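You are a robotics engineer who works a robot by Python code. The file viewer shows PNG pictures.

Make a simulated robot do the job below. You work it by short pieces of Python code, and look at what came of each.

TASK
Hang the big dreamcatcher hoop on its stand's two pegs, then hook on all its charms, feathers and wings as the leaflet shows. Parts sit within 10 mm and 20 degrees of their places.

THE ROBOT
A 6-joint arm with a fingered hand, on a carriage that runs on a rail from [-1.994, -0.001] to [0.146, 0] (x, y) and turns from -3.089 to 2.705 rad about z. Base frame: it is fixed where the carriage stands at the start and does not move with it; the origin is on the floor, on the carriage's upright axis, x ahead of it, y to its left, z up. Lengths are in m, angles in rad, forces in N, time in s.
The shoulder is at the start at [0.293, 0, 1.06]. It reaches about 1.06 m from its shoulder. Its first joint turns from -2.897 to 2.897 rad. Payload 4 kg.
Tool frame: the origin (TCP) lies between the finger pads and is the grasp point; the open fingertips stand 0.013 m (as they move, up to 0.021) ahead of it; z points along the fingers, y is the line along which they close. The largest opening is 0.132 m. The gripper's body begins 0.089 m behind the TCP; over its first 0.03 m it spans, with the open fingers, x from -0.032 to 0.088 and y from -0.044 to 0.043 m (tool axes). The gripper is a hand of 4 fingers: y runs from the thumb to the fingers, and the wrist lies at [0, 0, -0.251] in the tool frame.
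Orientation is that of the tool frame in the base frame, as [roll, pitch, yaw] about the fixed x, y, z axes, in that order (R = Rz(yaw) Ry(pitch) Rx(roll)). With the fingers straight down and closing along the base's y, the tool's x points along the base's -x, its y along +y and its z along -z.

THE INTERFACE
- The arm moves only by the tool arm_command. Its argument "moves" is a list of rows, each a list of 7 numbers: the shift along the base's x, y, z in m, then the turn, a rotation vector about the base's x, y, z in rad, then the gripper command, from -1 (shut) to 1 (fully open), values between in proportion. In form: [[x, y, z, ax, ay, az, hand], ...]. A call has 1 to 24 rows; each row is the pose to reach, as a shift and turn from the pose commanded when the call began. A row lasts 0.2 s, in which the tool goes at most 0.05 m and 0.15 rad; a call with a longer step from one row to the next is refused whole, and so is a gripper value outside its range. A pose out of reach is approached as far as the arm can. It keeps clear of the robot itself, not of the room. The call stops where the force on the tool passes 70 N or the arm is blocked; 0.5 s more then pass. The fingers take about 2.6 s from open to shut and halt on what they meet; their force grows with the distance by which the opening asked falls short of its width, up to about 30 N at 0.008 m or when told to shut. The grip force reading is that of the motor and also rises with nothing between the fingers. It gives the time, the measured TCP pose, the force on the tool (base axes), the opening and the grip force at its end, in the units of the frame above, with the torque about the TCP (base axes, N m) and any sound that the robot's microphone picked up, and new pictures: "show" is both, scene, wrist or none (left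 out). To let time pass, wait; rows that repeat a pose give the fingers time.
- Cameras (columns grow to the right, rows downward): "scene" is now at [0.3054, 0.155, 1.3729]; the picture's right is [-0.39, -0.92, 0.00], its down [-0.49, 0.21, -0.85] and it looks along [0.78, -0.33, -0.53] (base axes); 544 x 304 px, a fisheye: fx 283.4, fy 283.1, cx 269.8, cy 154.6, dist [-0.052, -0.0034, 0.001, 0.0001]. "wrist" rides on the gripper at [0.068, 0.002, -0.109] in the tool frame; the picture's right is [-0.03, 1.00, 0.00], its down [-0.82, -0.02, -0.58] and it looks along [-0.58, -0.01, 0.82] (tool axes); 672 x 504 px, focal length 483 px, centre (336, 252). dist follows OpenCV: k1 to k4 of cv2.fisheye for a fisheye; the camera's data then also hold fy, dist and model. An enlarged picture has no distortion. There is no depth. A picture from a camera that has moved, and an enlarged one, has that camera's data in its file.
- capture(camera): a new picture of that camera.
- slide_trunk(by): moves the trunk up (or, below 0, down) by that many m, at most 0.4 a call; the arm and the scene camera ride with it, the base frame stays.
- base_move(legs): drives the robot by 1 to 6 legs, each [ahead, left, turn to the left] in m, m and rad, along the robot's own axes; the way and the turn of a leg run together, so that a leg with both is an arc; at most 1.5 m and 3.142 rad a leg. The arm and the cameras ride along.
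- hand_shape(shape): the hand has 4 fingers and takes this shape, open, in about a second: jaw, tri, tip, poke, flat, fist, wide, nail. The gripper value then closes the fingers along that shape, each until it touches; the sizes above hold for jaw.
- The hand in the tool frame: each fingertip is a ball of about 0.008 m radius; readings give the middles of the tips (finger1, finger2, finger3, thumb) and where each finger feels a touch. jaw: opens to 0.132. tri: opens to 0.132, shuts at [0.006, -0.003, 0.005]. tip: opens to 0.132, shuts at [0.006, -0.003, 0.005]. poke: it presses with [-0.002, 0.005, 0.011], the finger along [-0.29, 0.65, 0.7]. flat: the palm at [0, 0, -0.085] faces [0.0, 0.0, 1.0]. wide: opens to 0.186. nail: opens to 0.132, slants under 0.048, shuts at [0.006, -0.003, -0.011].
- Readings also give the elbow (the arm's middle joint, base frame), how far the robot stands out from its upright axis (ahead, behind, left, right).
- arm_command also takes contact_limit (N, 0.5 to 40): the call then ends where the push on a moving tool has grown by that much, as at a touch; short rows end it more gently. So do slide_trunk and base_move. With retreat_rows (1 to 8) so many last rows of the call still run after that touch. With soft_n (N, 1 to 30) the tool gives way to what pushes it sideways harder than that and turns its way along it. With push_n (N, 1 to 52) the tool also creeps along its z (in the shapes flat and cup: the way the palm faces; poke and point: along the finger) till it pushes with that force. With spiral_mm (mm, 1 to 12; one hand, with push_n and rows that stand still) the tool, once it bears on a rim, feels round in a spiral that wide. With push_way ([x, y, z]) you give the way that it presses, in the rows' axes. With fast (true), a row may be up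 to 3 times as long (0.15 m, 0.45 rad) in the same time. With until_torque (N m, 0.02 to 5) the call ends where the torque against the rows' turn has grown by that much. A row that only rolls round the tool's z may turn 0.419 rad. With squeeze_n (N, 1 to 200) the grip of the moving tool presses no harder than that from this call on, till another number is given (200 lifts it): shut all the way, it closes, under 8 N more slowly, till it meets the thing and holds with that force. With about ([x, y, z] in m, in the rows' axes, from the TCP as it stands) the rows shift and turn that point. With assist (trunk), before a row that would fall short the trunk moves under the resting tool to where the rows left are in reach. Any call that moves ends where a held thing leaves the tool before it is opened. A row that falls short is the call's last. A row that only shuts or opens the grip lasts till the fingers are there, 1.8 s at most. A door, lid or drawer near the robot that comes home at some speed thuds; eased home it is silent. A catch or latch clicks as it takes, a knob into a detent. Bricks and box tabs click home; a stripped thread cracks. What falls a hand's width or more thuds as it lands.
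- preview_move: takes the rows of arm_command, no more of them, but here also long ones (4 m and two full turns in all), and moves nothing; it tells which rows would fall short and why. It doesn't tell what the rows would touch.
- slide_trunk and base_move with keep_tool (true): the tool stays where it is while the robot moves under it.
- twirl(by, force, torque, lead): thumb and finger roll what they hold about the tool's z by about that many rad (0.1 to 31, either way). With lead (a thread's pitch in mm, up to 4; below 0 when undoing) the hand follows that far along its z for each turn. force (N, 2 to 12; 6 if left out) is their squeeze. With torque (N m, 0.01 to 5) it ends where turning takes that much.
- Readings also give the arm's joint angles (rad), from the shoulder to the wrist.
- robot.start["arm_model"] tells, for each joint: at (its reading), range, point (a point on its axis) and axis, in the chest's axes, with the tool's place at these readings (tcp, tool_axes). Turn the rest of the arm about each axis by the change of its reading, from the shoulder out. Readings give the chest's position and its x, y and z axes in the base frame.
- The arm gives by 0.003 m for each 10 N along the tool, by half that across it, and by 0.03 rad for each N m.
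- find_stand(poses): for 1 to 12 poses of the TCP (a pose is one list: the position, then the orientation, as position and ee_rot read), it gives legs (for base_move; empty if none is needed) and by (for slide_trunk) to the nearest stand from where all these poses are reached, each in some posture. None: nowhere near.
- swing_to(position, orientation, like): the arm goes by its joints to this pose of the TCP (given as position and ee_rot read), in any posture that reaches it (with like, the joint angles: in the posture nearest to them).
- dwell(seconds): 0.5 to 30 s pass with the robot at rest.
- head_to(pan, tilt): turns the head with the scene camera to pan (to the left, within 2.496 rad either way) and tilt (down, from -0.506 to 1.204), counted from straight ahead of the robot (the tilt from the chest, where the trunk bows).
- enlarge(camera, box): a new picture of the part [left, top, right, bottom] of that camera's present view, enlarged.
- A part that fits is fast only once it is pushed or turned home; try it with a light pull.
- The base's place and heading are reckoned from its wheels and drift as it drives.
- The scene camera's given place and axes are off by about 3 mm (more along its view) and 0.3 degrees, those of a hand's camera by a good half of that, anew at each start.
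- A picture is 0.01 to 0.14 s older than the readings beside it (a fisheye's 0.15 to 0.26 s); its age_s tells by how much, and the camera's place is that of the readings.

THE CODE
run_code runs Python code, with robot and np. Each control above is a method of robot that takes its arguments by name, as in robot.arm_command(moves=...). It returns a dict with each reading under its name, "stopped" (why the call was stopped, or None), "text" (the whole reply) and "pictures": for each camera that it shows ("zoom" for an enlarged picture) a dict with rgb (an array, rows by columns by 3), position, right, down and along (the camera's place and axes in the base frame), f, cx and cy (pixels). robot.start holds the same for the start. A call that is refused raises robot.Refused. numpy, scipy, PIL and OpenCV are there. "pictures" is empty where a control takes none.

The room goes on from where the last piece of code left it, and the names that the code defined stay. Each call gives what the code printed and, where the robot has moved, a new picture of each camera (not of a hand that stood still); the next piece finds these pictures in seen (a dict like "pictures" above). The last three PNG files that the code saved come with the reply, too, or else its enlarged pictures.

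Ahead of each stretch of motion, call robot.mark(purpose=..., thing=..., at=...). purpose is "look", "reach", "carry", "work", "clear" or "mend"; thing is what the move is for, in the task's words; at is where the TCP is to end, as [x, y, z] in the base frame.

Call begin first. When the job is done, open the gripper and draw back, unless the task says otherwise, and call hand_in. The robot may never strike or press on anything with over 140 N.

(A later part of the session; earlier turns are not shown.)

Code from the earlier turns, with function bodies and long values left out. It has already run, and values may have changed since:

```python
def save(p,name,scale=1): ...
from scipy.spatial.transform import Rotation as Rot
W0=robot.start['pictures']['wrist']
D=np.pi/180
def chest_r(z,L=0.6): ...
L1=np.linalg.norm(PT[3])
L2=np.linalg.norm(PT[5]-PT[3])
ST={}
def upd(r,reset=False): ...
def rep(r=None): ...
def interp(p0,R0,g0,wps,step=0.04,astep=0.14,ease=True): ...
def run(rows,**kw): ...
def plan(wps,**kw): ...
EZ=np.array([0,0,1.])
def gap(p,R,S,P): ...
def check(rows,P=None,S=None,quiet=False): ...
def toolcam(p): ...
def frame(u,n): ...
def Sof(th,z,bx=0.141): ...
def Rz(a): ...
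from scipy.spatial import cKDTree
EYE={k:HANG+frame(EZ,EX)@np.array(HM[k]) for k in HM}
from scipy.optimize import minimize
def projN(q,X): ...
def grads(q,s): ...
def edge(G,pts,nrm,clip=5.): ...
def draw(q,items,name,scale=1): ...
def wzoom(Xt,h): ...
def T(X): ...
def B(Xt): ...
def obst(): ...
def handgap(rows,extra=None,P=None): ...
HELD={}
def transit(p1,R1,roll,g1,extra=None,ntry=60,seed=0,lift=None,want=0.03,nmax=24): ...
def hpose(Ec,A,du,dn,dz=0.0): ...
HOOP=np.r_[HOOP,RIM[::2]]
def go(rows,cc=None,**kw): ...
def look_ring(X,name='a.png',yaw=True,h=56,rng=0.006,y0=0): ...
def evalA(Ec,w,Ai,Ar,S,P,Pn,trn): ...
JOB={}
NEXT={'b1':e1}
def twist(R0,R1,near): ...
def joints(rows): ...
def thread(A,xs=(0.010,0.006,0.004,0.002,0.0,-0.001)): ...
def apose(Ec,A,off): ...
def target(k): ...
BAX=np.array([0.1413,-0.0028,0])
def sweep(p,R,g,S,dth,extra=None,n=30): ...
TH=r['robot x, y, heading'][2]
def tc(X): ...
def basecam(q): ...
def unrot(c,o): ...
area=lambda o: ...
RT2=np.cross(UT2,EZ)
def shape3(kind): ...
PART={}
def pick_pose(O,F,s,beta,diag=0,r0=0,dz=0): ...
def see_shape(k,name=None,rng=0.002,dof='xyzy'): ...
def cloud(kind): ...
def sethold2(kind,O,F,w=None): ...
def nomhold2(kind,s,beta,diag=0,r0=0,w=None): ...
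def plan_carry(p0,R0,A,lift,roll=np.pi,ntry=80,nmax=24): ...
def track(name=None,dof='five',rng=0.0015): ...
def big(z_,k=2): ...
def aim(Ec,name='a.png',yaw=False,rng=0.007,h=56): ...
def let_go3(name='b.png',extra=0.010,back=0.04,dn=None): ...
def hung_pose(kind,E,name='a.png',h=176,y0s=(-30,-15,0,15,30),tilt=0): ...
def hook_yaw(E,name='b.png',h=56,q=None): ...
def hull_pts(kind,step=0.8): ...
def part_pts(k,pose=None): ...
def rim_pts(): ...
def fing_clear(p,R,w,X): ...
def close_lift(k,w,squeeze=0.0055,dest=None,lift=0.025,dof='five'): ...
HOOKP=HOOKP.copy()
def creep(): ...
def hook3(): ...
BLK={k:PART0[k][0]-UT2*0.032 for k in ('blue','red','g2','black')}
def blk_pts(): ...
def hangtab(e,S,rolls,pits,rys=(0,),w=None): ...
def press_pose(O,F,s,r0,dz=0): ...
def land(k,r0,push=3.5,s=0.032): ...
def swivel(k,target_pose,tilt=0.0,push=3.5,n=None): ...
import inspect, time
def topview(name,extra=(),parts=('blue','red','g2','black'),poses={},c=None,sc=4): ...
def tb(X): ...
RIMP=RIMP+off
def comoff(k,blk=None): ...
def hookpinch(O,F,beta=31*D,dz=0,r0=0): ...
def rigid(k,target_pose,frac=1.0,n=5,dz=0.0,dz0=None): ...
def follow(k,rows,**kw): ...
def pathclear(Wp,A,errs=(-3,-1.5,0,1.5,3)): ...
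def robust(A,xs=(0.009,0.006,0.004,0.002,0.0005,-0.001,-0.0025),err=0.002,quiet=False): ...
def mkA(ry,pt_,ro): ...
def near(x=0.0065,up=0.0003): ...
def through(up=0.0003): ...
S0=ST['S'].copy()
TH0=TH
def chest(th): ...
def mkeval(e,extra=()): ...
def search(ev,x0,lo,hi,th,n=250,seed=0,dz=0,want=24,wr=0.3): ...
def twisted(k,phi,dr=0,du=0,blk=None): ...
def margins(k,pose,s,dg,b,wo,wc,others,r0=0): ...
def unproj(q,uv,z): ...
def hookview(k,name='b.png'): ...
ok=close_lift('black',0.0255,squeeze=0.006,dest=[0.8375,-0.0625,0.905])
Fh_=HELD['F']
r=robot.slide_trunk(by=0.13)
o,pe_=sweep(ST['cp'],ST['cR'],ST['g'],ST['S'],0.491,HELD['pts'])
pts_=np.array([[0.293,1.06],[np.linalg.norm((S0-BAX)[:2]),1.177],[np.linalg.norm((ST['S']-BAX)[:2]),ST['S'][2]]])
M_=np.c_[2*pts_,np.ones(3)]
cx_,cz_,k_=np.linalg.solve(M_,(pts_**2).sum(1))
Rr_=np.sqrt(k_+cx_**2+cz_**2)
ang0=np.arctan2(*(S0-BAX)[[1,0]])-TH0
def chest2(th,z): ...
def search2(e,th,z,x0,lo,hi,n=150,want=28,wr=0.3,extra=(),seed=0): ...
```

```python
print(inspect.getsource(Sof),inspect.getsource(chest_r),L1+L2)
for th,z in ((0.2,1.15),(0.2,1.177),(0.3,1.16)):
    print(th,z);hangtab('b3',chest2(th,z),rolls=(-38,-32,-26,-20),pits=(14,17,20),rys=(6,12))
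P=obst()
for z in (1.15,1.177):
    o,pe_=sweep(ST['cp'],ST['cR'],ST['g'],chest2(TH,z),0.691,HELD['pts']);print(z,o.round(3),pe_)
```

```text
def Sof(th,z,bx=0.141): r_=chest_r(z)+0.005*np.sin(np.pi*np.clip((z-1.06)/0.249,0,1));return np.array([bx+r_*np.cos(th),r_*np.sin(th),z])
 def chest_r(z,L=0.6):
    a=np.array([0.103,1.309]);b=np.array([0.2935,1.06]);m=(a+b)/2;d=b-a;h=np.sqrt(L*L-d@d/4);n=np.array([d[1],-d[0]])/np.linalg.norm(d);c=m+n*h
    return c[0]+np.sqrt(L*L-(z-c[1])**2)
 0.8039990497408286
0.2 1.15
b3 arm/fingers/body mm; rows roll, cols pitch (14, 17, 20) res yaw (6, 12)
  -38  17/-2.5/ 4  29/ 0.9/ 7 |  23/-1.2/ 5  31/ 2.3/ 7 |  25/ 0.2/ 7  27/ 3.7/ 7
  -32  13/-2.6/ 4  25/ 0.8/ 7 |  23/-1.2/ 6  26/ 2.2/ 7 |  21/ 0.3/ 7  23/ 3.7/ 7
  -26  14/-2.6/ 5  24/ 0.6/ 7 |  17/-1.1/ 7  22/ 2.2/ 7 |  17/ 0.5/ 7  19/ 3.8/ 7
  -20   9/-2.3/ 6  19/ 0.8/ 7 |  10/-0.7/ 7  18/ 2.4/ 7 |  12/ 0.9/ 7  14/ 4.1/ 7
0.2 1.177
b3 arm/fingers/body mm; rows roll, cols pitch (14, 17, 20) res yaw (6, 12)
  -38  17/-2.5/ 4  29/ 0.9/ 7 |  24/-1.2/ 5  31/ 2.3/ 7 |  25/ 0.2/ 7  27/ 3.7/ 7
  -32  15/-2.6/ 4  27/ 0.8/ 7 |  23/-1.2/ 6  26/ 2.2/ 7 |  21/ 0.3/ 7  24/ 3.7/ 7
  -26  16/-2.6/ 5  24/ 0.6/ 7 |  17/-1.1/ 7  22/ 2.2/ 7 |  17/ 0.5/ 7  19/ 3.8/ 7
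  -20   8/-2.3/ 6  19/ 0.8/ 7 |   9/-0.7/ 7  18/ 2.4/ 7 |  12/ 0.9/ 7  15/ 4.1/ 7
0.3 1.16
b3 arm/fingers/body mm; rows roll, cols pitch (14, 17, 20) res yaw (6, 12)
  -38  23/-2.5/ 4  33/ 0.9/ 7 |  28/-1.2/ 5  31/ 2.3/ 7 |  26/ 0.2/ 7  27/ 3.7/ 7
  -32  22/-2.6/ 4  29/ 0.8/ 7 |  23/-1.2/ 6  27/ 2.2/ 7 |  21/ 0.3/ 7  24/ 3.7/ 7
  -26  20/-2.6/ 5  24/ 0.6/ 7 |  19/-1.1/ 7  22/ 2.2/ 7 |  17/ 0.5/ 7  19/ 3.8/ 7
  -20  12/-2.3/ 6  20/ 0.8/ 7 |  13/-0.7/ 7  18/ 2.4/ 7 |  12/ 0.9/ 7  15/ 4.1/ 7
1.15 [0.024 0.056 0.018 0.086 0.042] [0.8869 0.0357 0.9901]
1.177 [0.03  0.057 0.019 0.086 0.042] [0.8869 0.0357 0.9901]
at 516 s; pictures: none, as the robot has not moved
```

```python
target('b3');JOB['Ai']=mkA(12,17,-34);p1,R1=hpose(JOB['Ec'],JOB['Ai'],0.003,0.018);print(p1)
DT=0.25-TH;Q_=Rz(-DT);Sn=chest2(TH,1.177);S1=chest2(0.25,1.177);Pa=P[(P[:,0]<1.2)&(P[:,1]<0.385)]
for d_ in ((0.05,0.03,0.10),(0.05,0.03,0.13),(0.06,0.05,0.13),(0.04,0.0,0.13),(0.05,0.03,0.16),(0.08,0.03,0.13)):
    pm=p1+d_;pp=BAX+Q_@(pm-BAX);o,pe_=sweep(pp,Q_@R1,ST['g'],Sn,DT,HELD['pts'])
    ap=np.array([gap(pm+(p1-pm)*s,R1,S1,Pa)[:4].min() for s in np.linspace(0,1,8)]);print(d_,pp.round(3),o.round(3),'approach',ap.round(3))
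```

```text
[ 0.842  -0.0785  0.9118]
(0.05, 0.03, 0.1) [ 0.664 -0.543  1.012] [0.053 0.08  0.02  0.083 0.041] approach [0.081 0.077 0.071 0.065 0.059 0.053 0.045 0.038]
(0.05, 0.03, 0.13) [ 0.664 -0.543  1.042] [0.068 0.096 0.031 0.082 0.04 ] approach [0.093 0.085 0.078 0.07  0.063 0.054 0.046 0.038]
(0.06, 0.05, 0.13) [ 0.685 -0.535  1.042] [0.06  0.088 0.035 0.093 0.05 ] approach [0.092 0.088 0.083 0.075 0.067 0.058 0.048 0.038]
(0.04, 0.0, 0.13) [ 0.637 -0.559  1.042] [0.075 0.103 0.027 0.071 0.032] approach [0.076 0.071 0.066 0.062 0.055 0.049 0.043 0.038]
(0.05, 0.03, 0.16) [ 0.664 -0.543  1.072] [0.081 0.11  0.044 0.084 0.042] approach [0.1   0.091 0.085 0.076 0.066 0.056 0.047 0.038]
(0.08, 0.03, 0.13) [ 0.686 -0.564  1.042] [0.047 0.075 0.037 0.099 0.07 ] approach [0.076 0.075 0.072 0.069 0.062 0.056 0.047 0.038]
at 516 s; pictures: none, as the robot has not moved
```

```python
robot.mark(purpose='mend',thing='black feather',at=list(map(float,ST['p'])))
r=robot.slide_trunk(by=-0.129,keep_tool=True);upd(r,True);rep();print(r.get('touch'));print(r['text'][-330:])
x,s=track('a.png')
pm=p1+[0.06,0.04,0.145];pp=BAX+Q_@(pm-BAX);Rp=Q_@R1
rows,cc,hh=transit(pp,Rp,twist(ST['cR'],Rp,np.pi),ST['g'],HELD['pts'],lift=[[-0.02,-0.03,0.025],[0.02,0.03,-0.02]],ntry=0,nmax=26)
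print(joints(rows)[[0,len(rows)//2,-1]].round(2));o,pe_=sweep(pp,Rp,ST['g'],ST['S'],DT,HELD['pts']);print(o.round(3),pe_)
```

```text
t 518.2 stop None p [0.74, -0.4478, 0.9903] F [0.3, -0.1, -0.8] w 0.0192 gf 0.0 
  q [0.096, 0.911, 0.0, 1.401, -0.255, 1.487, -1.857] chest [0.3462, -0.1086, 1.1786] elbow [0.6465, -0.3088, 1.4087] base [0.1408, 0.0016, -0.491]
[None, [-0.0179, 0.012, 0.0057], [-0.0164, -0.013, 0.0062], None]
857]
elbow: [0.6465, -0.3088, 1.4087]
trunk travel left (down, up): [-0.494, 0.135]
robot x, y, heading: [0.1408, 0.0016, -0.491]
stands out: [0.952, 2.147, 0.243, 1.227]
chest position: [0.3462, -0.1086, 1.1786]
chest axes: [[0.8828, -0.4698, -0.0001], [0.4698, 0.8828, 0.0], [0.0001, -0.0001, 1.0]]
head pan, tilt: [-0.55, 0.75]
held: change [ 0.1  0.2 -0.6 -2.1  0.  -0.8] score 0.86 | pinch (r,s,n) [-0.3 24.   0.8] beta 39.5
28 rows; arm gaps [0.1563 0.1581 0.1785 0.2519] bend 1.47..1.49 reach 0.663 hand gap mid 0.174 ends 0.172 0.231 via [[-0.02, -0.03, 0.02], [0.02, 0.03, -0.02]]
[[ 0.1   0.91  0.    1.4  -0.26  1.49 -1.72  0.  ]
 [ 0.14  0.85  0.    1.44 -0.43  1.49  0.21  0.  ]
 [ 0.17  0.8   0.    1.48 -0.58  1.47  2.01  0.  ]]
[0.068 0.097 0.041 0.093 0.048] [ 0.902  -0.0385  1.0568]
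at 518 s; pictures: scene, wrist, a.png
```

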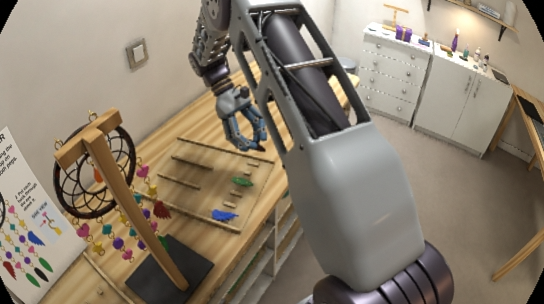

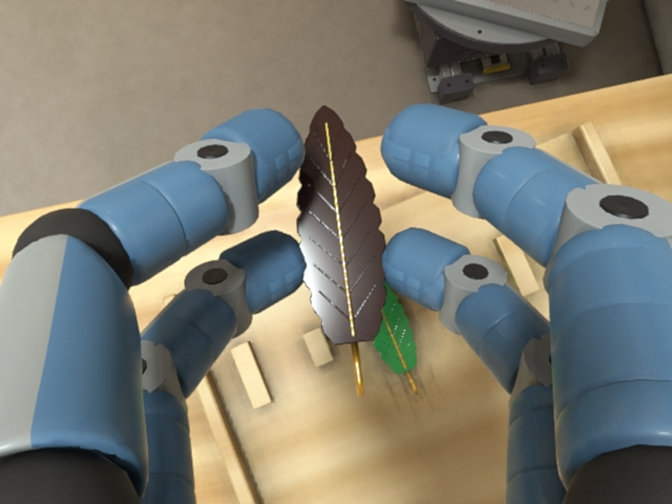

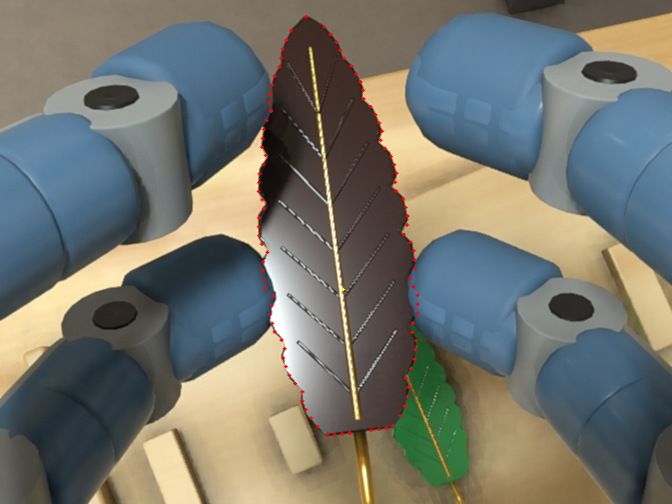

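```python
robot.mark(purpose='carry',thing='black feather',at=list(map(float,p1)))
r=run(rows);rep();print(r.get('touch'));assert not r['stopped']
o,pe_=sweep(ST['p'],ST['R'],ST['g'],ST['S'],DT,HELD['pts']);print(o.round(3));assert o.min()>0.035
r=robot.base_move(legs=[[0,0,float(DT)]]);upd(r,True);TH=r['robot x, y, heading'][2];rep();print(r.get('touch'))
x,s=track('a.png');Fh_=HELD['F'];print('diag',np.arcsin(Fh_[1,1])/D)
```

```text
t 524.7 stop None p [0.68, -0.5424, 1.0583] F [-0.1, 0.7, -0.3] w 0.0194 gf 0.0 
  q [0.171, 0.799, 0.0, 1.471, -0.578, 1.471, 2.012] chest [0.3461, -0.1085, 1.1786] elbow [0.6075, -0.3123, 1.4457] base [0.1408, 0.0015, -0.491]
[None, [-0.0174, 0.0119, 0.0053], [-0.018, -0.0135, 0.006], None]
[0.068 0.097 0.042 0.094 0.049]
t 527.1 stop None p [0.9023, -0.0402, 1.0578] F [0.1, 0.6, 0.3] w 0.0193 gf 0.2 
  q [0.171, 0.799, 0.0, 1.473, -0.578, 1.471, 2.009] chest [0.3651, 0.0571, 1.1795] elbow [0.6957, 0.0822, 1.4467] base [0.138, -0.0022, 0.243]
[None, [-0.0177, 0.0114, 0.005], [-0.0184, -0.0131, 0.0061], None]
held: change [ 0.1 -0.3  1.   1.7  0.  -1.4] score 0.88 | pinch (r,s,n) [-0.4 23.7 -0.3] beta 41.2
diag 4.823955012611471
at 527 s; pictures: scene, wrist, a.png
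```

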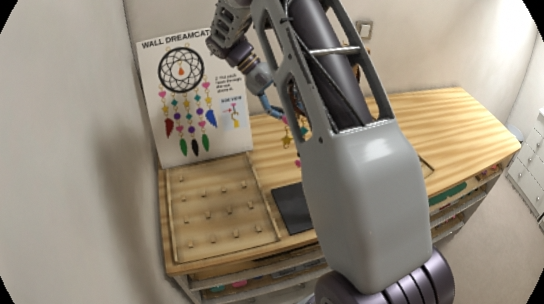

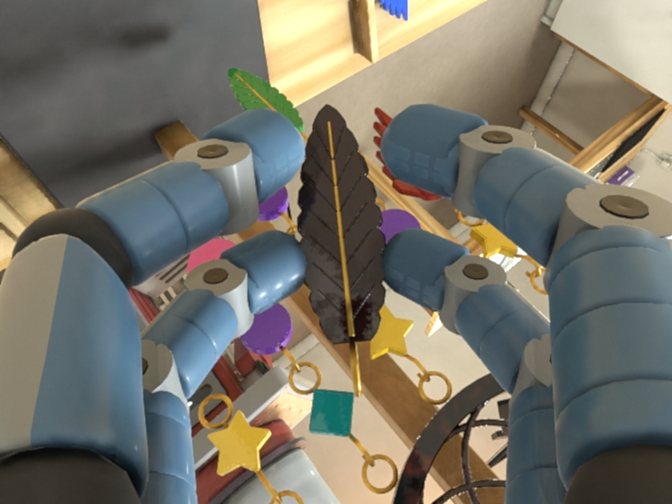

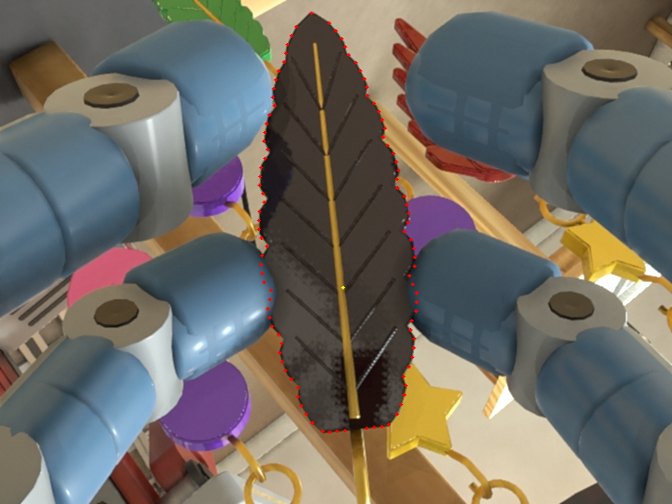

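```python
print(EYE)
z=robot.enlarge(camera='scene',box=[130,20,260,175])['pictures']['zoom'];save(z,'b.png',2)
qw=toolcam(robot.capture(camera='wrist')['pictures']['wrist'])
pts=[np.array([0.792,v[1],v[2]]) for v in list(EYE.values())+list(NEXT.values())]
draw(qw,[(projN(qw,tb(pts))[0],(255,0,0)),(projN(qw,tb(HOOP[::3]))[0],(0,255,0))],'a.png',1.6)
```

```text
{'tL': array([ 0.7919, -0.0987,  1.2774]), 'tR': array([ 0.7919, -0.0293,  1.2774]), 'in': array([ 0.7919, -0.064 ,  1.2196]), 'b1': array([ 0.7919, -0.146 ,  1.1473]), 'b2': array([ 0.7919, -0.1078,  1.1089]), 'b3': array([ 0.7919, -0.064 ,  1.0982]), 'b4': array([ 0.7919, -0.0202,  1.1089]), 'b5': array([0.7919, 0.018 , 1.1473])}
at 527 s; pictures: b.png, a.png
```

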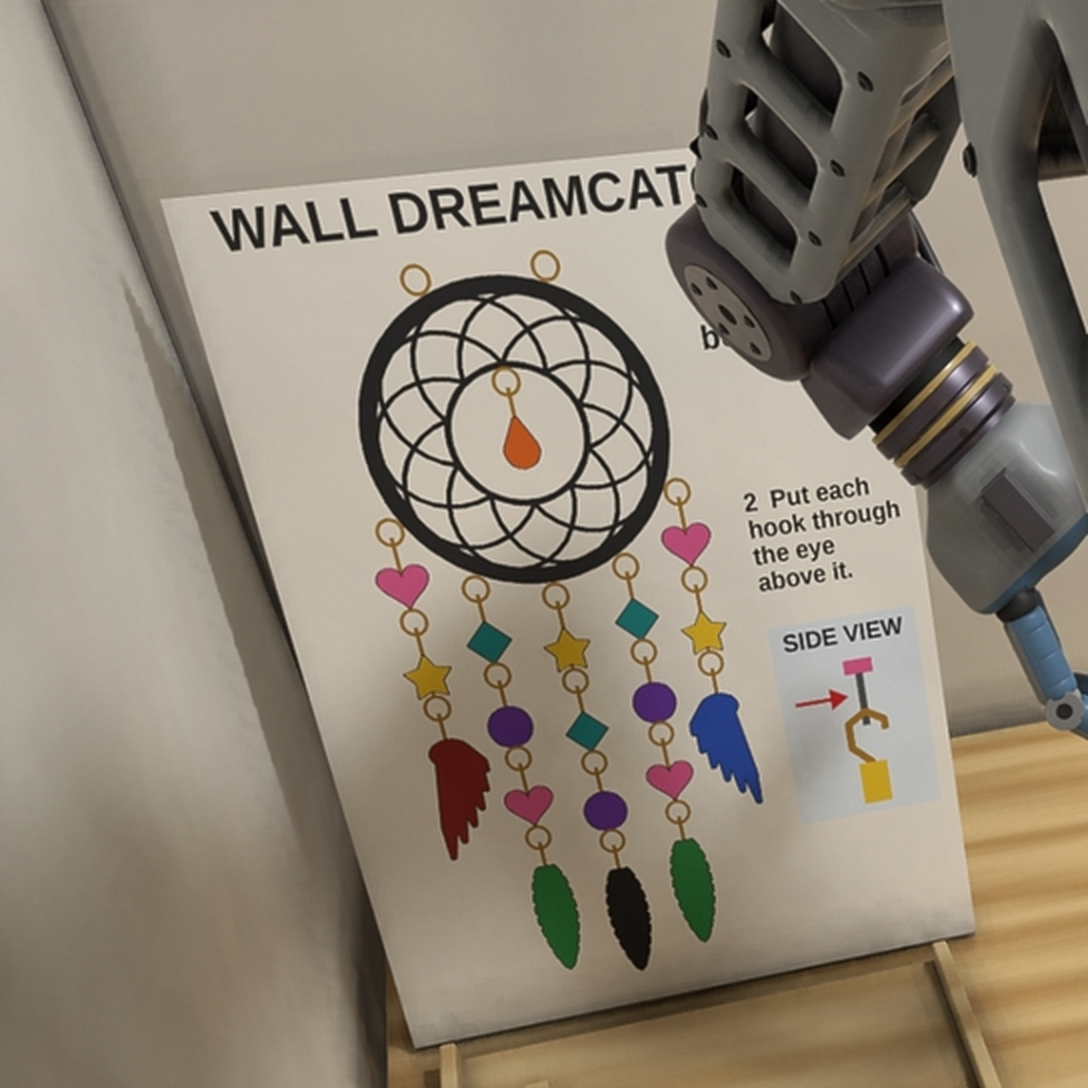

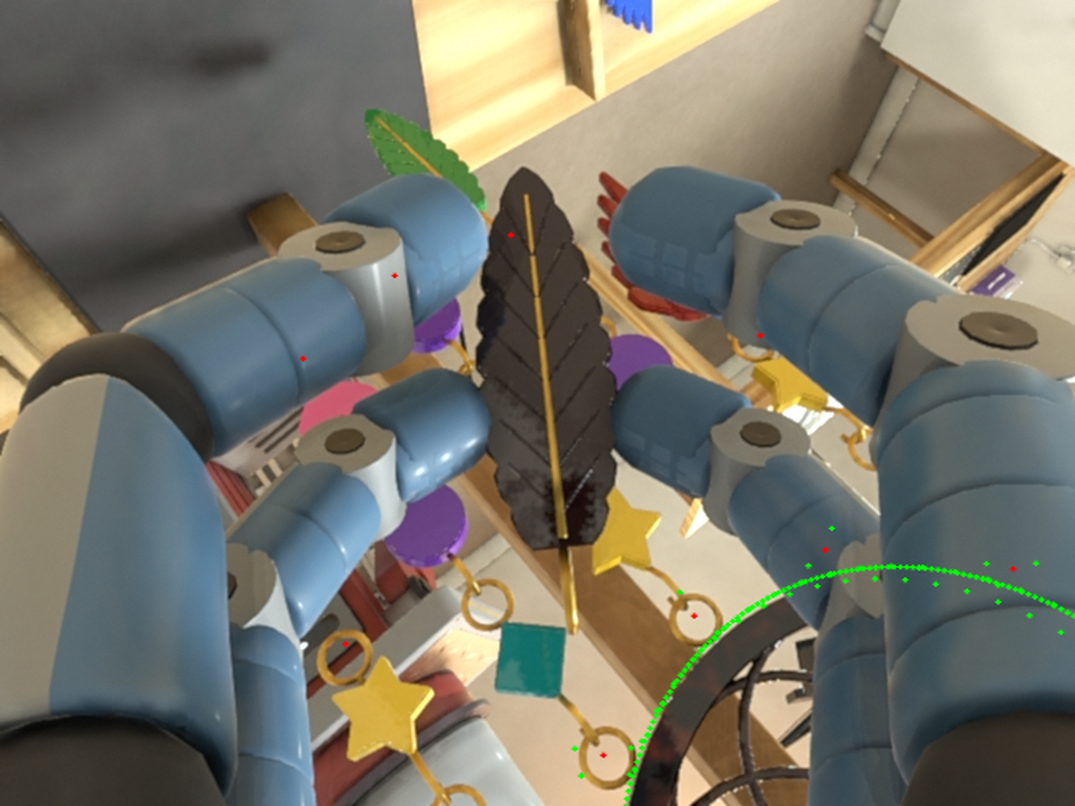

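```python
hangtab('b3',ST['S'],rolls=(-42,-36,-30,-24),pits=(14,17,20),rys=(6,12,16))
for pt_,ro,ry in ((17,-36,12),(14,-36,14)):
    A=mkA(ry,pt_,ro);print(pt_,ro,ry,A/D,(thread(A,xs=(0.006,0.004,0.003,0.002,0.001,0.0005,0,-0.001,-0.002))*1e3).round(1).tolist())
```

```text
b3 arm/fingers/body mm; rows roll, cols pitch (14, 17, 20) res yaw (6, 12, 16)
  -42  21/-2.7/ 3  34/ 0.9/ 7  32/ 3.3/ 7 |  29/-1.4/ 5  31/ 2.2/ 7  28/ 4.6/ 7 |  28/-0.1/ 6  27/ 3.6/ 7  23/ 6.0/ 7
  -36  19/-2.5/ 4  30/ 0.8/ 7  32/ 3.1/ 7 |  25/-1.2/ 5  28/ 2.2/ 7  28/ 4.5/ 7 |  23/ 0.2/ 7  26/ 3.6/ 7  23/ 5.9/ 7
  -30  19/-2.8/ 5  26/ 0.5/ 7  28/ 2.8/ 7 |  21/-1.3/ 6  24/ 2.1/ 7  26/ 4.3/ 7 |  19/ 0.2/ 7  21/ 3.6/ 7  23/ 5.8/ 7
  -24  11/-2.9/ 6  22/ 0.4/ 7  24/ 2.5/ 7 |  13/-1.3/ 7  20/ 2.0/ 7  21/ 4.1/ 7 |  15/ 0.3/ 7  17/ 3.6/ 7  18/ 5.7/ 7
17 -36 12 [ 17.5601  17.     -36.    ] [[6.0, 3.1, 4.3, 3.7], [4.0, 2.9, 4.1, 2.2], [3.0, 2.8, 3.9, 1.4], [2.0, 2.6, 3.7, 0.8], [1.0, 2.4, 3.4, 0.5], [0.5, 2.3, 3.3, 0.5], [0.0, 2.2, 3.2, 0.6], [-1.0, 2.0, 2.9, 1.1], [-2.0, 1.6, 2.4, 1.7]]
14 -36 14 [ 18.5692  14.     -36.    ] [[6.0, 3.2, 4.3, 3.6], [4.0, 3.1, 4.1, 2.1], [3.0, 2.9, 3.9, 1.4], [2.0, 2.7, 3.6, 0.8], [1.0, 2.5, 3.3, 0.6], [0.5, 2.4, 3.2, 0.6], [0.0, 2.2, 3.0, 0.7], [-1.0, 1.9, 2.7, 1.2], [-2.0, 1.5, 2.3, 1.9]]
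at 527 s; pictures: none, as the robot has not moved
```

```python
target('b3');JOB['Ec']=JOB['Ec']+[0,0.002,0];JOB['Ai']=mkA(13,15,-36);JOB['Ar']=mkA(8,18,-31)
p1,R1=hpose(JOB['Ec'],JOB['Ai'],0.008,0.018)
rows,cc,hh=transit(p1,R1,twist(ST['cR'],R1,0),ST['g'],HELD['pts'],lift=[[-0.005,-0.008,-0.05],[0.035,0.012,0.025]],ntry=0)
print(len(rows),hh.round(3),cc[:,:4].min(1).round(3))
if len(rows)<8:
    ss=np.arange(1,11)/10;ss=0.4*ss+0.6*(3*ss**2-2*ss**3);p0,R0=ST['cp'].copy(),ST['cR'].copy();a_,b_=p0+[-0.005,-0.008,-0.05],p1+[0.035,0.012,0.025];rv=Rot.from_matrix(R1@R0.T).as_rotvec()
    rows=[((1-s)**3*p0+3*s*(1-s)**2*a_+3*s*s*(1-s)*b_+s**3*p1,Rot.from_rotvec(rv*s).as_matrix()@R0,ST['g']) for s in ss];cc=check(rows,obst());print(handgap(rows,HELD['pts']).round(3))
r=go(rows+rows[-1:],cc);rep();print(r.get('touch'))
q,JOB['E']=aim(JOB['Ec'],'b.png')
```

```text
Traceback (most recent call last):
  File "code271", line 3, in <module>
    rows,cc,hh=transit(p1,R1,twist(ST['cR'],R1,0),ST['g'],HELD['pts'],lift=[[-0.005,-0.008,-0.05],[0.035,0.012,0.025]],ntry=0)
               ~~~~~~~^^^^^^^^^^^^^^^^^^^^^^^^^^^^^^^^^^^^^^^^^^^^^^^^^^^^^^^^^^^^^^^^^^^^^^^^^^^^^^^^^^^^^^^^^^^^^^^^^^^^^^^^
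  File "code53", line 51, in transit
    s,rows,c,h=best[0];print(len(rows),'rows; arm gaps',c[:,:4].min(0),'bend %.2f..%.2f reach %.3f'%(c[:,4].min(),c[:,4].max(),c[:,5].max()),'hand gap mid %.3f ends %.3f %.3f'%(h[3:-3].min(),h[0],h[-1]),'via',best[1].round(2).tolist())
                                                                                                                                                                                 ~~~~~~~~~~~^^
ValueError: zero-size array to reduction operation minimum which has no identity
at 527 s; pictures: none, as the robot has not moved
```

```python
ss=np.arange(1,10)/9;ss=0.4*ss+0.6*(3*ss**2-2*ss**3);p0,R0=ST['cp'].copy(),ST['cR'].copy();a_,b_=p0+[-0.005,-0.008,-0.05],p1+[0.035,0.012,0.025];rv=Rot.from_matrix(R1@R0.T).as_rotvec()
rows=[((1-s)**3*p0+3*s*(1-s)**2*a_+3*s*s*(1-s)*b_+s**3*p1,Rot.from_rotvec(rv*s).as_matrix()@R0,ST['g']) for s in ss];cc=check(rows,obst());hh=handgap(rows,HELD['pts']);print(hh.round(3),cc[:,:4].min(1).round(3))
assert cc[:,:4].min()>0.028 and hh.min()>0.008
r=go(rows+rows[-1:],cc);rep();print(r.get('touch'))
q,JOB['E']=aim(JOB['Ec'],'b.png')
```

```text
9 rows; gaps upper/elbow/fore/hand [0.0463 0.052  0.0429 0.0501] bend 1.19..1.45 reach 0.645
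[0.066 0.062 0.056 0.051 0.044 0.034 0.023 0.013 0.008] [0.093 0.087 0.079 0.071 0.062 0.055 0.05  0.047 0.043]
Traceback (most recent call last):
  File "code272", line 3, in <module>
    assert cc[:,:4].min()>0.028 and hh.min()>0.008
           ^^^^^^^^^^^^^^^^^^^^^^^^^^^^^^^^^^^^^^^
AssertionError
at 527 s; pictures: none, as the robot has not moved
```

```python
r=go(rows+rows[-1:],cc);rep();print(r.get('touch'))
q,JOB['E']=aim(JOB['Ec'],'b.png')
```

```text
t 529.3 stop None p [0.8399, -0.0746, 0.9141] F [0.1, -0.4, -0.9] w 0.0191 gf 0.1 
  q [0.216, 0.946, 0.0, 1.691, -0.672, 1.189, 2.183] chest [0.3651, 0.0572, 1.1795] elbow [0.7319, 0.0693, 1.3953] base [0.138, -0.0023, 0.243]
[None, [-0.0185, 0.0132, 0.006], [-0.018, -0.0132, 0.0054], None]
held: change [-0.4 -0.3 -0.1 -0.2  0.   1. ] score 0.85 | pinch (r,s,n) [-0.  23.4 -0.2] beta 41.0
hook shift -0.1 -0.3 -0.3 eye [ 0.7878 -0.0668  0.9427] vs exp [-0.0042 -0.0019 -0.0008] scores 0.84 1.16 | apex-eye (r,u,n) [0.0023 0.0038 0.0218]
at 529 s; pictures: scene, wrist, b.png
```

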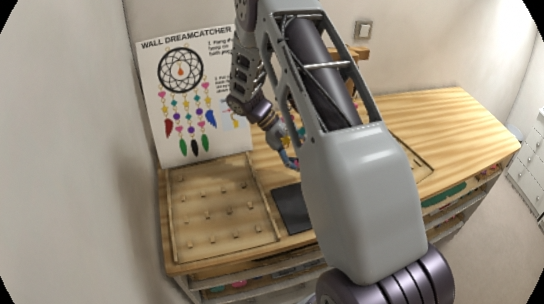

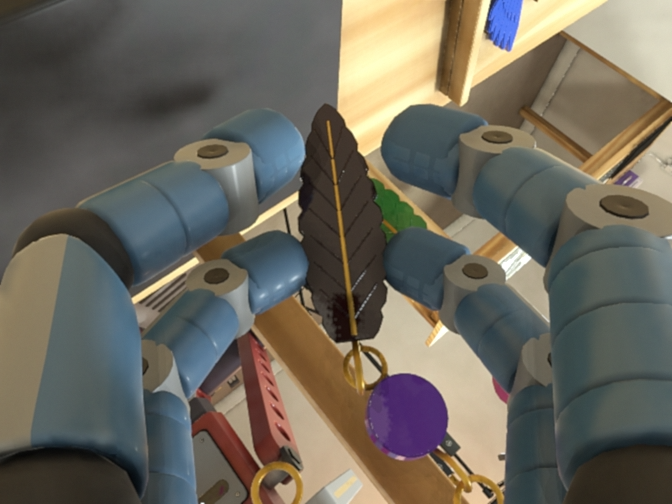

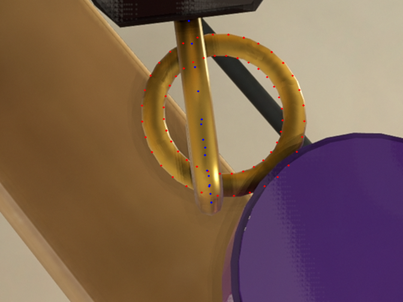

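```python
def near(x=0.0068,up=0.0004):
    A=JOB['Ai'];g=ST['g'];E_=JOB['E'];W=robust(A,xs=(0.004,0.002,0.0005,-0.001));JOB['W']=W;v=(W[1,1:3]+W[2,1:3])/2;e=v/np.linalg.norm(v);JOB['v']=v;JOB['e']=e
    ls=B(HELD['apex'])-B(toolcam(W0)['position']);ls/=-ls[0];JOB['ls']=ls
    w_=np.r_[0.0012,v+e*up]-ls*(x-0.0012)*0.5;w_[0]=x;JOB['wn']=w_
    rr=plan([(*apose(E_,A,w_),g,0.004)]);run(rr+rr[-1:]*2);q,JOB['E']=aim(E_,'b.png',rng=0.003);print('apex-eye xyz',((B(HELD['apex'])-JOB['E'])*1e3).round(1),'want',(w_*1e3).round(1),'ls',ls.round(2));print((W*1e3).round(1).tolist())
def through(up=0.0004):
    assert JOB['s'][0]>0.65 and JOB['s'][1]>0.8,'unsure aim'
    A=JOB['Ai'];g=ST['g'];E_=JOB['E1']=JOB['E'];v,e,ls=JOB['v'],JOB['e'],JOB['ls'];deep=-0.003-0.004*np.sin(A[1])
    def wp(x,h): w_=np.r_[0.0012,v+e*h]-ls*(x-0.0012)*0.5;w_[0]=x;return (*apose(E_,A,w_),g)
    rr=[wp(0.004,up),wp(0.002,up),wp(0.0,up),wp(-0.002,up*0.5),wp(deep,-0.0003),wp(deep,-0.0008),wp(deep,-0.0014),wp(deep,-0.002),wp(deep,-0.003)]
    rr+=interp(*rr[-1],[(*apose(E_,A,[deep+0.0008,0,-0.002]),g,0.0025)]);rr.append(rr[-1])
    r=run(rr);q,JOB['E']=aim(E_,'c.png',rng=0.003);save(wzoom(HELD['apex']-HELD['F'][:,1]*0.003,28),'a.png');return abs(JOB['E'][0]-E_[0])<0.003
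robot.mark(purpose='carry',thing='black feather',at=list(map(float,apose(JOB['E'],JOB['Ar'],[-0.002,0,-0.004])[0])))
near();rep();print(gap(ST['p'],ST['R'],ST['S'],obst()).round(3))
```

```text
held: change [ 0.1  0.1  0.4  0.5  0.  -0.9] score 0.83 | pinch (r,s,n) [-0.2 23.6 -0.6] beta 41.4
hook shift -0.1 0.2 0.7 eye [ 0.7879 -0.0659  0.9427] vs exp [0.     0.0009 0.    ] scores 0.88 1.21 | apex-eye (r,u,n) [-0.0001  0.002   0.0087]
apex-eye xyz [7.3 3.4 3.8] want [6.8 3.4 4. ] ls [-1.   -0.22 -0.11]
[[4.0, 3.1, 3.9, 0.9], [2.0, 2.7, 3.4, 0.6], [0.5, 2.3, 3.3, 0.5], [-1.0, 2.0, 3.1, 0.6]]
t 530.8 stop None p [0.8287, -0.083, 0.9121] F [0.1, 0.2, 0.0] w 0.0193 gf 0.1 
  q [0.225, 0.944, 0.0, 1.724, -0.698, 1.175, 2.21] chest [0.3651, 0.0572, 1.1795] elbow [0.7333, 0.0648, 1.3942] base [0.138, -0.0023, 0.243]
[0.044 0.051 0.036 0.04  1.176 0.583]
at 531 s; pictures: scene, wrist, b.png
```

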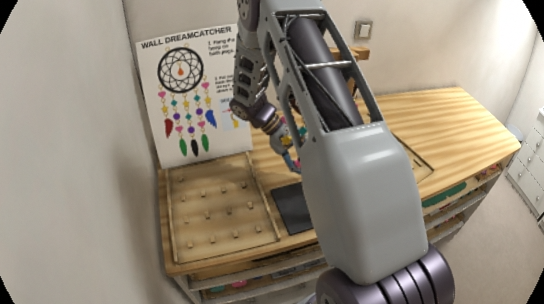

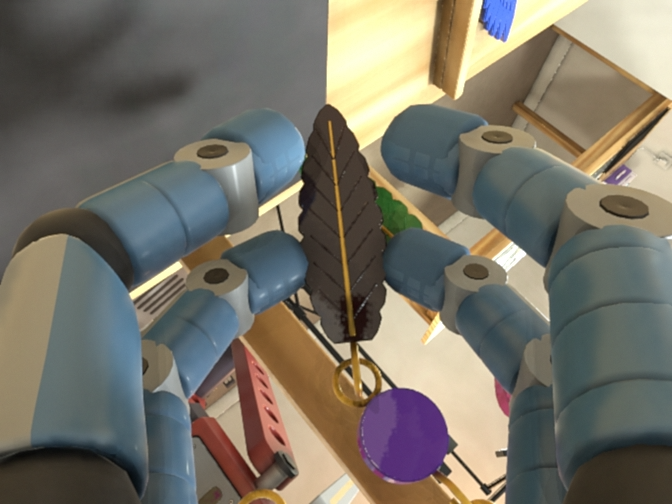

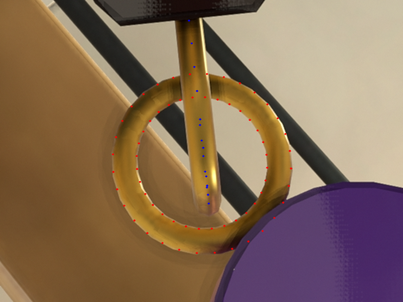

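```python
ok=through(0.0003);print(ok);rep();print(gap(ST['p'],ST['R'],ST['S'],obst()).round(3))
```

```text
held: change [ 0.1 -0.3 -0.4 -0.4  0.   0.7] score 0.82 | pinch (r,s,n) [-0.3 23.2 -0.1] beta 41.0
hook shift -0.2 -0.4 -0.7 eye [ 0.7849 -0.0646  0.9416] vs exp [-0.0029  0.0013 -0.0011] scores 0.71 1.24 | apex-eye (r,u,n) [-0.001  -0.0016 -0.0016]
True
t 533.3 stop None p [0.8193, -0.0851, 0.9062] F [0.3, 0.0, -0.4] w 0.019 gf 0.0 
  q [0.232, 0.934, 0.0, 1.765, -0.707, 1.133, 2.217] chest [0.3652, 0.0571, 1.1795] elbow [0.7306, 0.0643, 1.3964] base [0.138, -0.0023, 0.243]
[0.046 0.053 0.03  0.029 1.135 0.572]
at 533 s; pictures: scene, wrist, c.png, a.png
```

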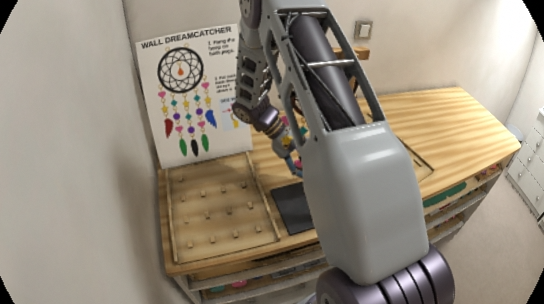

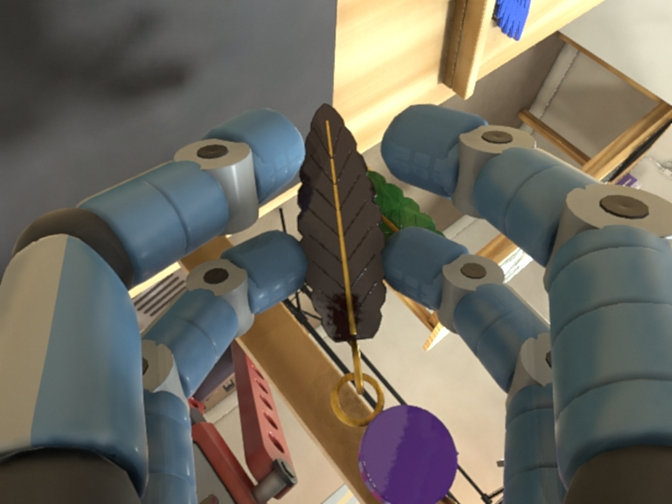

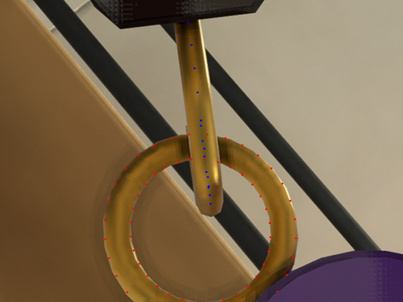

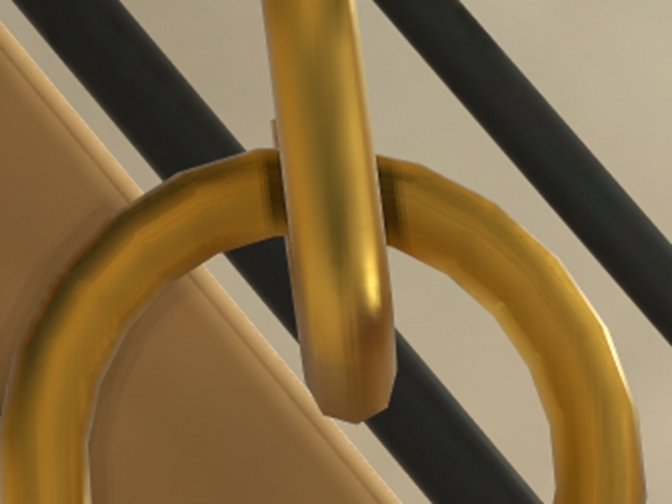

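```python
hangtab('b3',ST['S'],rolls=(-38,-34,-30,-26),pits=(16,18,20,22),rys=(5,8))
```

```text
b3 arm/fingers/body mm; rows roll, cols pitch (16, 18, 20, 22) res yaw (5, 8)
  -38  23/-2.5/ 4  29/-0.8/ 6 |  26/-1.6/ 5  28/ 0.1/ 7 |  25/-0.7/ 6  27/ 1.0/ 7 |  24/ 0.2/ 7  25/ 2.0/ 7
  -34  23/-2.5/ 5  26/-0.8/ 6 |  23/-1.6/ 6  25/ 0.1/ 7 |  22/-0.6/ 7  24/ 1.1/ 7 |  21/ 0.3/ 7  22/ 2.1/ 7
  -30  20/-2.5/ 5  23/-0.8/ 7 |  21/-1.5/ 6  22/ 0.2/ 7 |  19/-0.5/ 7  21/ 1.2/ 7 |  18/ 0.5/ 7  19/ 2.2/ 7
  -26  15/-2.5/ 6  20/-0.8/ 7 |  16/-1.4/ 7  20/ 0.2/ 7 |  17/-0.4/ 7  18/ 1.3/ 7 |  15/ 0.7/ 7  16/ 2.3/ 7
at 533 s; pictures: none, as the robot has not moved
```

```python
JOB['Ar']=mkA(7,20,-31);JOB['E']=JOB['E']*0.5+0.5*(JOB['E1']+[0,0.001,-0.001])
ok=let_go3('b.png',extra=0.009,back=0.04);print(ok)
if ok: hook_yaw(JOB['E'],'a.png')
```

```text
held: change [ 0.4  0.3  0.2 -0.1  0.  -0.3] score 0.78 | pinch (r,s,n) [-0.7 23.6 -0.4] beta 40.9
hook shift 0.0 0.4 0.1 eye [ 0.7875 -0.0639  0.9425] vs exp [0.0011 0.0009 0.0009] scores 0.59 1.11 | apex-eye (r,u,n) [ 0.0025 -0.0027 -0.0044]
apex-eye xyz [-0.003   0.     -0.0049]
t 537.4 stop None p [0.8594, -0.0735, 0.9038] F [-0.3, -0.5, -0.2] w 0.0341 gf 0.1 
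  q [0.257, 0.953, 0.0, 1.632, -0.583, 1.141, 2.135] chest [0.3651, 0.0571, 1.1795] elbow [0.7364, 0.0533, 1.3921] base [0.138, -0.0023, 0.243]
head pan, tilt: [-0.55, 0.75]
True
hook yaw -7 roll -0.7 shift 0.6 0.9 score 0.67 (view 9)
at 537 s; pictures: scene, wrist, c.png, b.png, a.png
```

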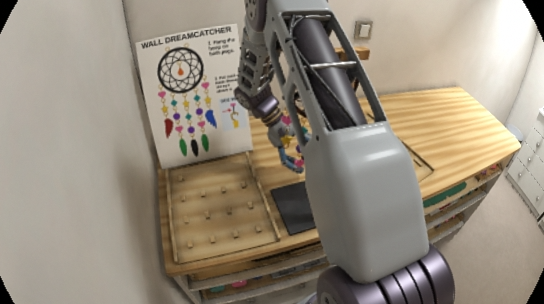

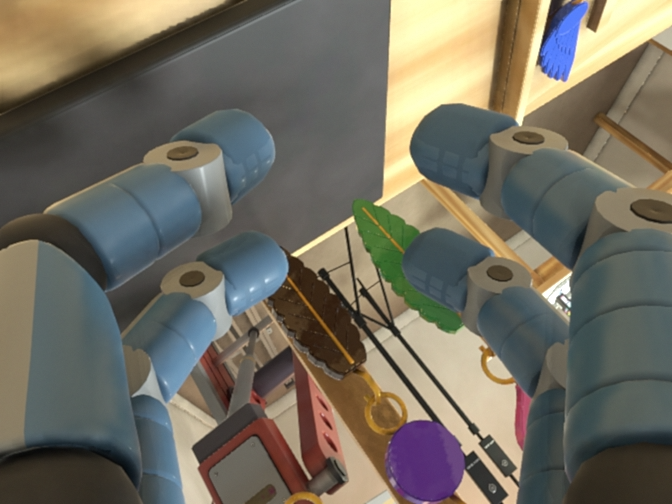

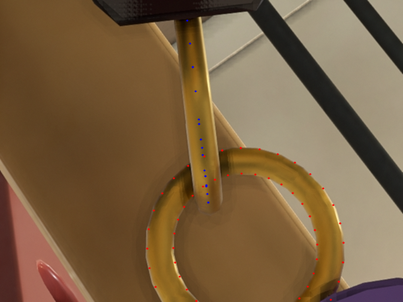

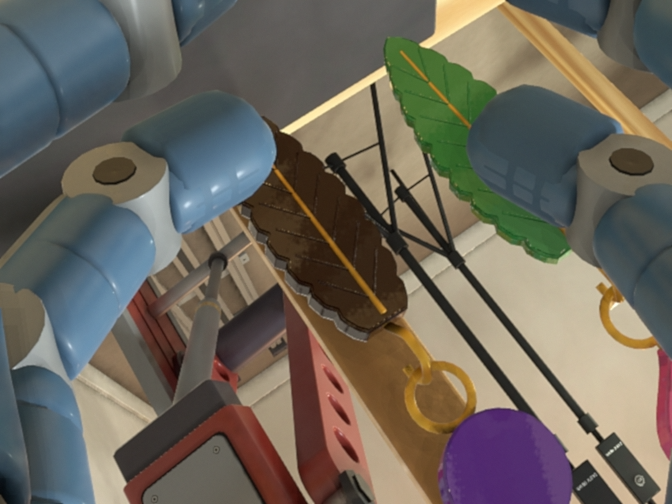

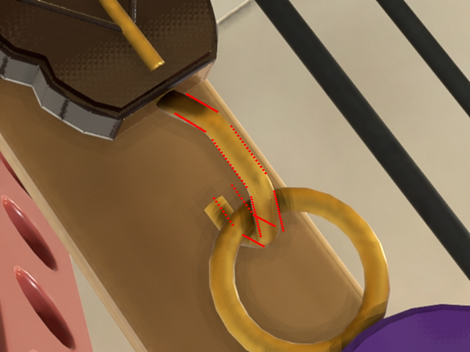

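```python
time.sleep(1.0)
def hook_yaw2(E,name='b.png',h=56,q=None,dx=(0,)):
    ap=np.array(E)+[0,0,-0.0044];q=q or basecam(wzoom(T(ap+[0,0,-0.005]),h));px=q['f']/np.linalg.norm(ap-q['position'])*0.001;G1=grads(q,0.3*px);G2=grads(q,max(1.0,0.12*px))
    HP_=HOOKP*[1,1.1];segs=[(np.linspace(a+(b-a)*0.15,a+(b-a)*0.9,max(3,int(np.linalg.norm(b-a)*2500))),b-a) for a,b in zip(HP_[:-1],HP_[1:])]
    Pm=np.concatenate([s[0] for s in segs]);Tm=np.concatenate([np.tile(s[1],(len(s[0]),1)) for s in segs]);wt=np.concatenate([np.full(len(s[0]),w_) for s,w_ in zip(segs,(1,1,0.4,0.4,1.5))])
    def pts(x):
        F=frame(EZ,[np.cos(x[2]*D),np.sin(x[2]*D),0])@Rz(x[3]*D);X=ap+np.array([0,x[0],x[1]])*1e-3+Pm@F[:,1:].T;uv,z=projN(q,X);t=projN(q,X+Tm@F[:,1:].T*0.1)[0]-uv;t/=np.linalg.norm(t,axis=1)[:,None];n=np.c_[t[:,1],-t[:,0]];w=(q['f']*0.001/z)[:,None]
        return np.r_[uv+w*n,uv-w*n],np.r_[n,n]
    sc=lambda x,G:-(edge(G,*pts(x),6.)*np.r_[wt,wt]).sum()/2/wt.sum()
    out=[]
    for a in range(-32,33,4):
        c=min((sc((i,j,a,b),G1),i,j,b) for i in np.arange(-3,3.1,0.5) for j in (-1.5,-0.5,0.5,1.5) for b in (-3,0,3));x=np.array(c[1:],float)
        for G in (G1,G2): r_=minimize(lambda v:sc((v[0],v[1],a,v[2]),G),x,method='Nelder-Mead',options=dict(initial_simplex=np.r_[[x],x+np.diag([0.3,0.5,1.5])],xatol=0.03));x=r_.x
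        out.append((r_.fun,x[0],x[1],a,x[2]))
    print([(o[3],round(-o[0],2)) for o in out]);b=min(out);x=np.array(b[1:])
    r_=minimize(sc,x,args=(G2,),method='Nelder-Mead',options=dict(initial_simplex=np.r_[[x],x+np.diag([0.2,0.3,1.5,1])],xatol=0.03));x=r_.x
    if name: draw(q,[(pts(x)[0],(255,0,0))],name)
    v=q['position']-ap;print('hook yaw %.0f roll %.1f shift %.1f %.1f score %.2f (view %.0f)'%(x[2],x[3],*x[:2],-r_.fun,np.arctan2(v[1],v[0])/D));return x[2]
Eb=look_ring(JOB['E'],None,True);hook_yaw2(np.r_[0.788,Eb[1:]] if abs(Eb[0]-0.788)>0.006 else Eb,'a.png')
save(wzoom(T(np.array([0.789,-0.109,0.945])),56),'b.png')
```

```text
ring [ 0.7893 -0.0636  0.9424] vs [0.0029 0.0012 0.0007] yaw -6 score 0.82
[(-32, np.float64(0.39)), (-28, np.float64(0.43)), (-24, np.float64(0.48)), (-20, np.float64(0.46)), (-16, np.float64(0.58)), (-12, np.float64(0.63)), (-8, np.float64(0.62)), (-4, np.float64(0.61)), (0, np.float64(0.54)), (4, np.float64(0.56)), (8, np.float64(0.56)), (12, np.float64(0.54)), (16, np.float64(0.47)), (20, np.float64(0.51)), (24, np.float64(0.51)), (28, np.float64(0.4)), (32, np.float64(0.35))]
hook yaw -10 roll -1.1 shift 0.2 0.7 score 0.65 (view 8)
at 537 s; pictures: a.png, b.png
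```

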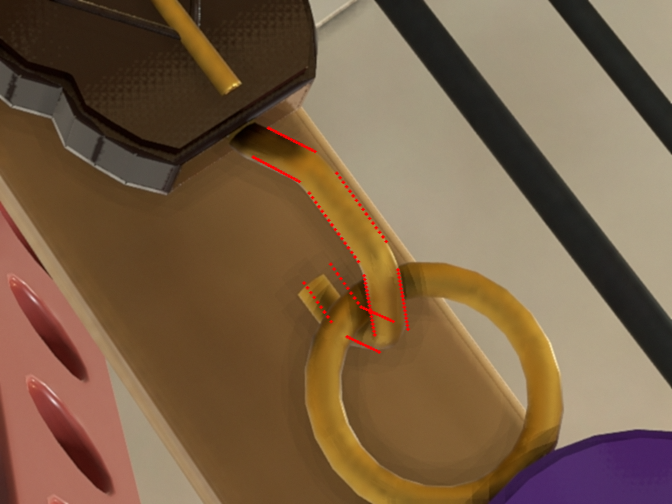

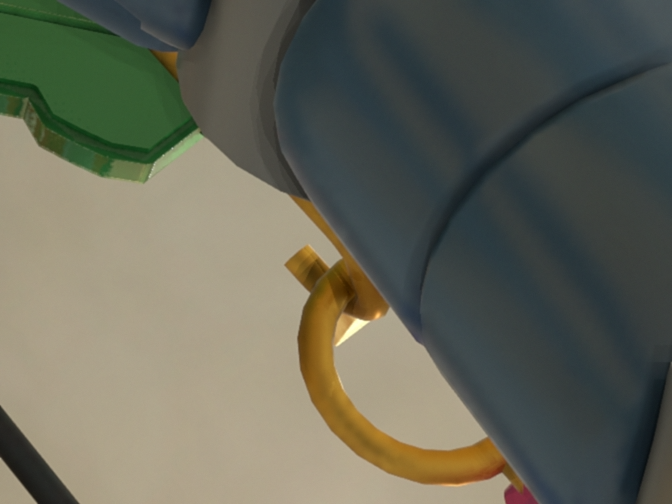

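```python
P=obst();S=ST['S']
O,F=PART['blue'];print(O,comoff('blue'))
for b in (22,26,31):
    p,R=hookpinch(O,F,b*D);print('blue hook beta',b,gap(p,R,S,P).round(3),[round(float(fing_clear(p,R,w,RIMP).min()),1) for w in (0.004,0.008,0.012)],fing_clear(p,R,0,part_pts('blue')[:-20]).round(1),handgap([(p,R,-0.8)]))
for phi in (0,-10,-20):
    O2,F2=twisted('blue',phi,0,0,'g1');p,R=pick_pose(O2,F2,0.021,31*D,-3*D,-0.0037,0);print('blue on g1 block',phi,gap(p,R,S,P).round(3),margins('blue',(O2,F2),21,-3,31,0.039,0.03,['g2'],-0.0037).round(1))
O,F=PART['g2']
for b,dg in ((43,0),(43,8),(48,0),(48,8)):
    p,R=pick_pose(O,F,0.0235,b*D,dg*D,0,0);print('g2',b,dg,gap(p,R,S,P).round(3))
print(np.unique(((RIMP-BLK['blue'])@RT2).round(4))[:4])
```

```text
blue COM off block r -1.3 u 1.8 z 0.8228, twist 0.1
[ 0.7889 -0.2886  0.8228] [-1.3414  1.7997  0.    ]
blue hook beta 22 [0.025 0.024 0.011 0.073 0.853 0.618] [1.4, -0.1, -1.5] [8.  2.  2.5 4.1] [0.0223]
blue hook beta 26 [0.014 0.012 0.002 0.075 0.939 0.631] [1.3, -0.2, -1.6] [9.8 2.  2.5 6.2] [0.0223]
blue hook beta 31 [ 0.     0.    -0.009  0.077  1.048  0.648] [1.1, -0.3, -1.8] [12.2  2.   2.5  8.8] [0.0223]
blue on g1 block 0 [0.014 0.004 0.016 0.111 1.021 0.649] [17.3 -0.4 33.1 47.7 62.3]
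blue on g1 block -10 [0.024 0.014 0.023 0.123 1.094 0.665] [20.4  1.2 29.  49.7 62.3]
blue on g1 block -20 [0.034 0.024 0.032 0.135 1.158 0.678] [24.9  2.8 26.5 50.8 58.8]
g2 43 0 [0.036 0.026 0.045 0.21  1.454 0.755]
g2 43 8 [0.05  0.042 0.053 0.221 1.561 0.771]
g2 48 0 [0.041 0.031 0.036 0.211 1.569 0.769]
g2 48 8 [0.058 0.038 0.047 0.224 1.699 0.786]
[-0.0318 -0.0278 -0.0258 -0.0238]
at 537 s; pictures: none, as the robot has not moved
```

```python
ev4=mkeval('b4')
def chest(th): return chest2(th,1.179)
print(chest(TH),ST['S'])
for dgm in (0,5): search(ev4,(23.5,45,0,8,12,-15),(21,35,-1,0,5,-40),(28,52,dgm,10,18,5),TH,n=400,want=30)
nomhold2('blue',0.021,36*D,-3*D,-0.0037,0.033);O,F=PART['blue'];O2,F2=twisted('blue',-18,0,0,'g1');pb,Rb=pick_pose(O2,F2,0.021,31*D,-3*D,-0.0037,0)
target('b5');Pn=P[np.linalg.norm(P-JOB['Ec'],axis=1)<0.2];trn=cKDTree(Pn);Pa=P[(P[:,0]<1.2)&(P[:,1]<0.385)]
for th in (0.1,0.0,-0.1,-0.2,-0.3):
    S=chest(th);o=[gap(*hookpinch(O,F,b*D),S,P)[:4].min() for b in (22,26)]+[gap(pb,Rb,S,P)[:4].min()]
    h=[evalA(JOB['Ec'],0.033,mkA(*a),mkA(*a),S,Pa,Pn,trn) for a in ((7,14,7),(12,14,4),(14,12,0),(7,20,0),(12,14,-5))]
    print(th,'hook22/26, pick',np.round(np.array(o)*1e3),'hang',[None if v is None else (round(v[0]*1e3),round(v[1]*1e3,1)) for v in h])
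```

```text
[0.3628 0.0542 1.179 ] [0.3651 0.0571 1.1795]
th 0.243 dz 0 s,beta,diag,ry,pitch,roll [ 21.   39.6  -0.    9.5  15.7 -14.1] gaps [30.2  2.   6.8] bend 1.21 score 32.5
th 0.243 dz 0 s,beta,diag,ry,pitch,roll [ 23.7  39.8   0.7   9.5  15.3 -14.1] gaps [30.   2.   6.8] bend 1.21 score 32.5
0.1 hook22/26, pick [27. 20. 33.] hang [(33, np.float64(2.9)), (45, np.float64(4.0)), (53, np.float64(2.5)), (40, np.float64(2.4)), (53, np.float64(-0.1))]
0.0 hook22/26, pick [37. 24. 41.] hang [(31, np.float64(2.9)), (42, np.float64(4.0)), (50, np.float64(2.5)), (37, np.float64(2.4)), (52, np.float64(-0.1))]
-0.1 hook22/26, pick [41. 29. 51.] hang [(28, np.float64(2.9)), (38, np.float64(4.0)), (45, np.float64(2.5)), (34, np.float64(2.4)), (47, np.float64(-0.1))]
-0.2 hook22/26, pick [47. 35. 61.] hang [(24, np.float64(2.9)), (33, np.float64(4.0)), (40, np.float64(2.5)), (30, np.float64(2.4)), (42, np.float64(-0.1))]
-0.3 hook22/26, pick [54. 43. 71.] hang [(19, np.float64(2.9)), (27, np.float64(4.0)), (33, np.float64(2.5)), (26, np.float64(2.4)), (36, np.float64(-0.1))]
at 537 s; pictures: none, as the robot has not moved
```

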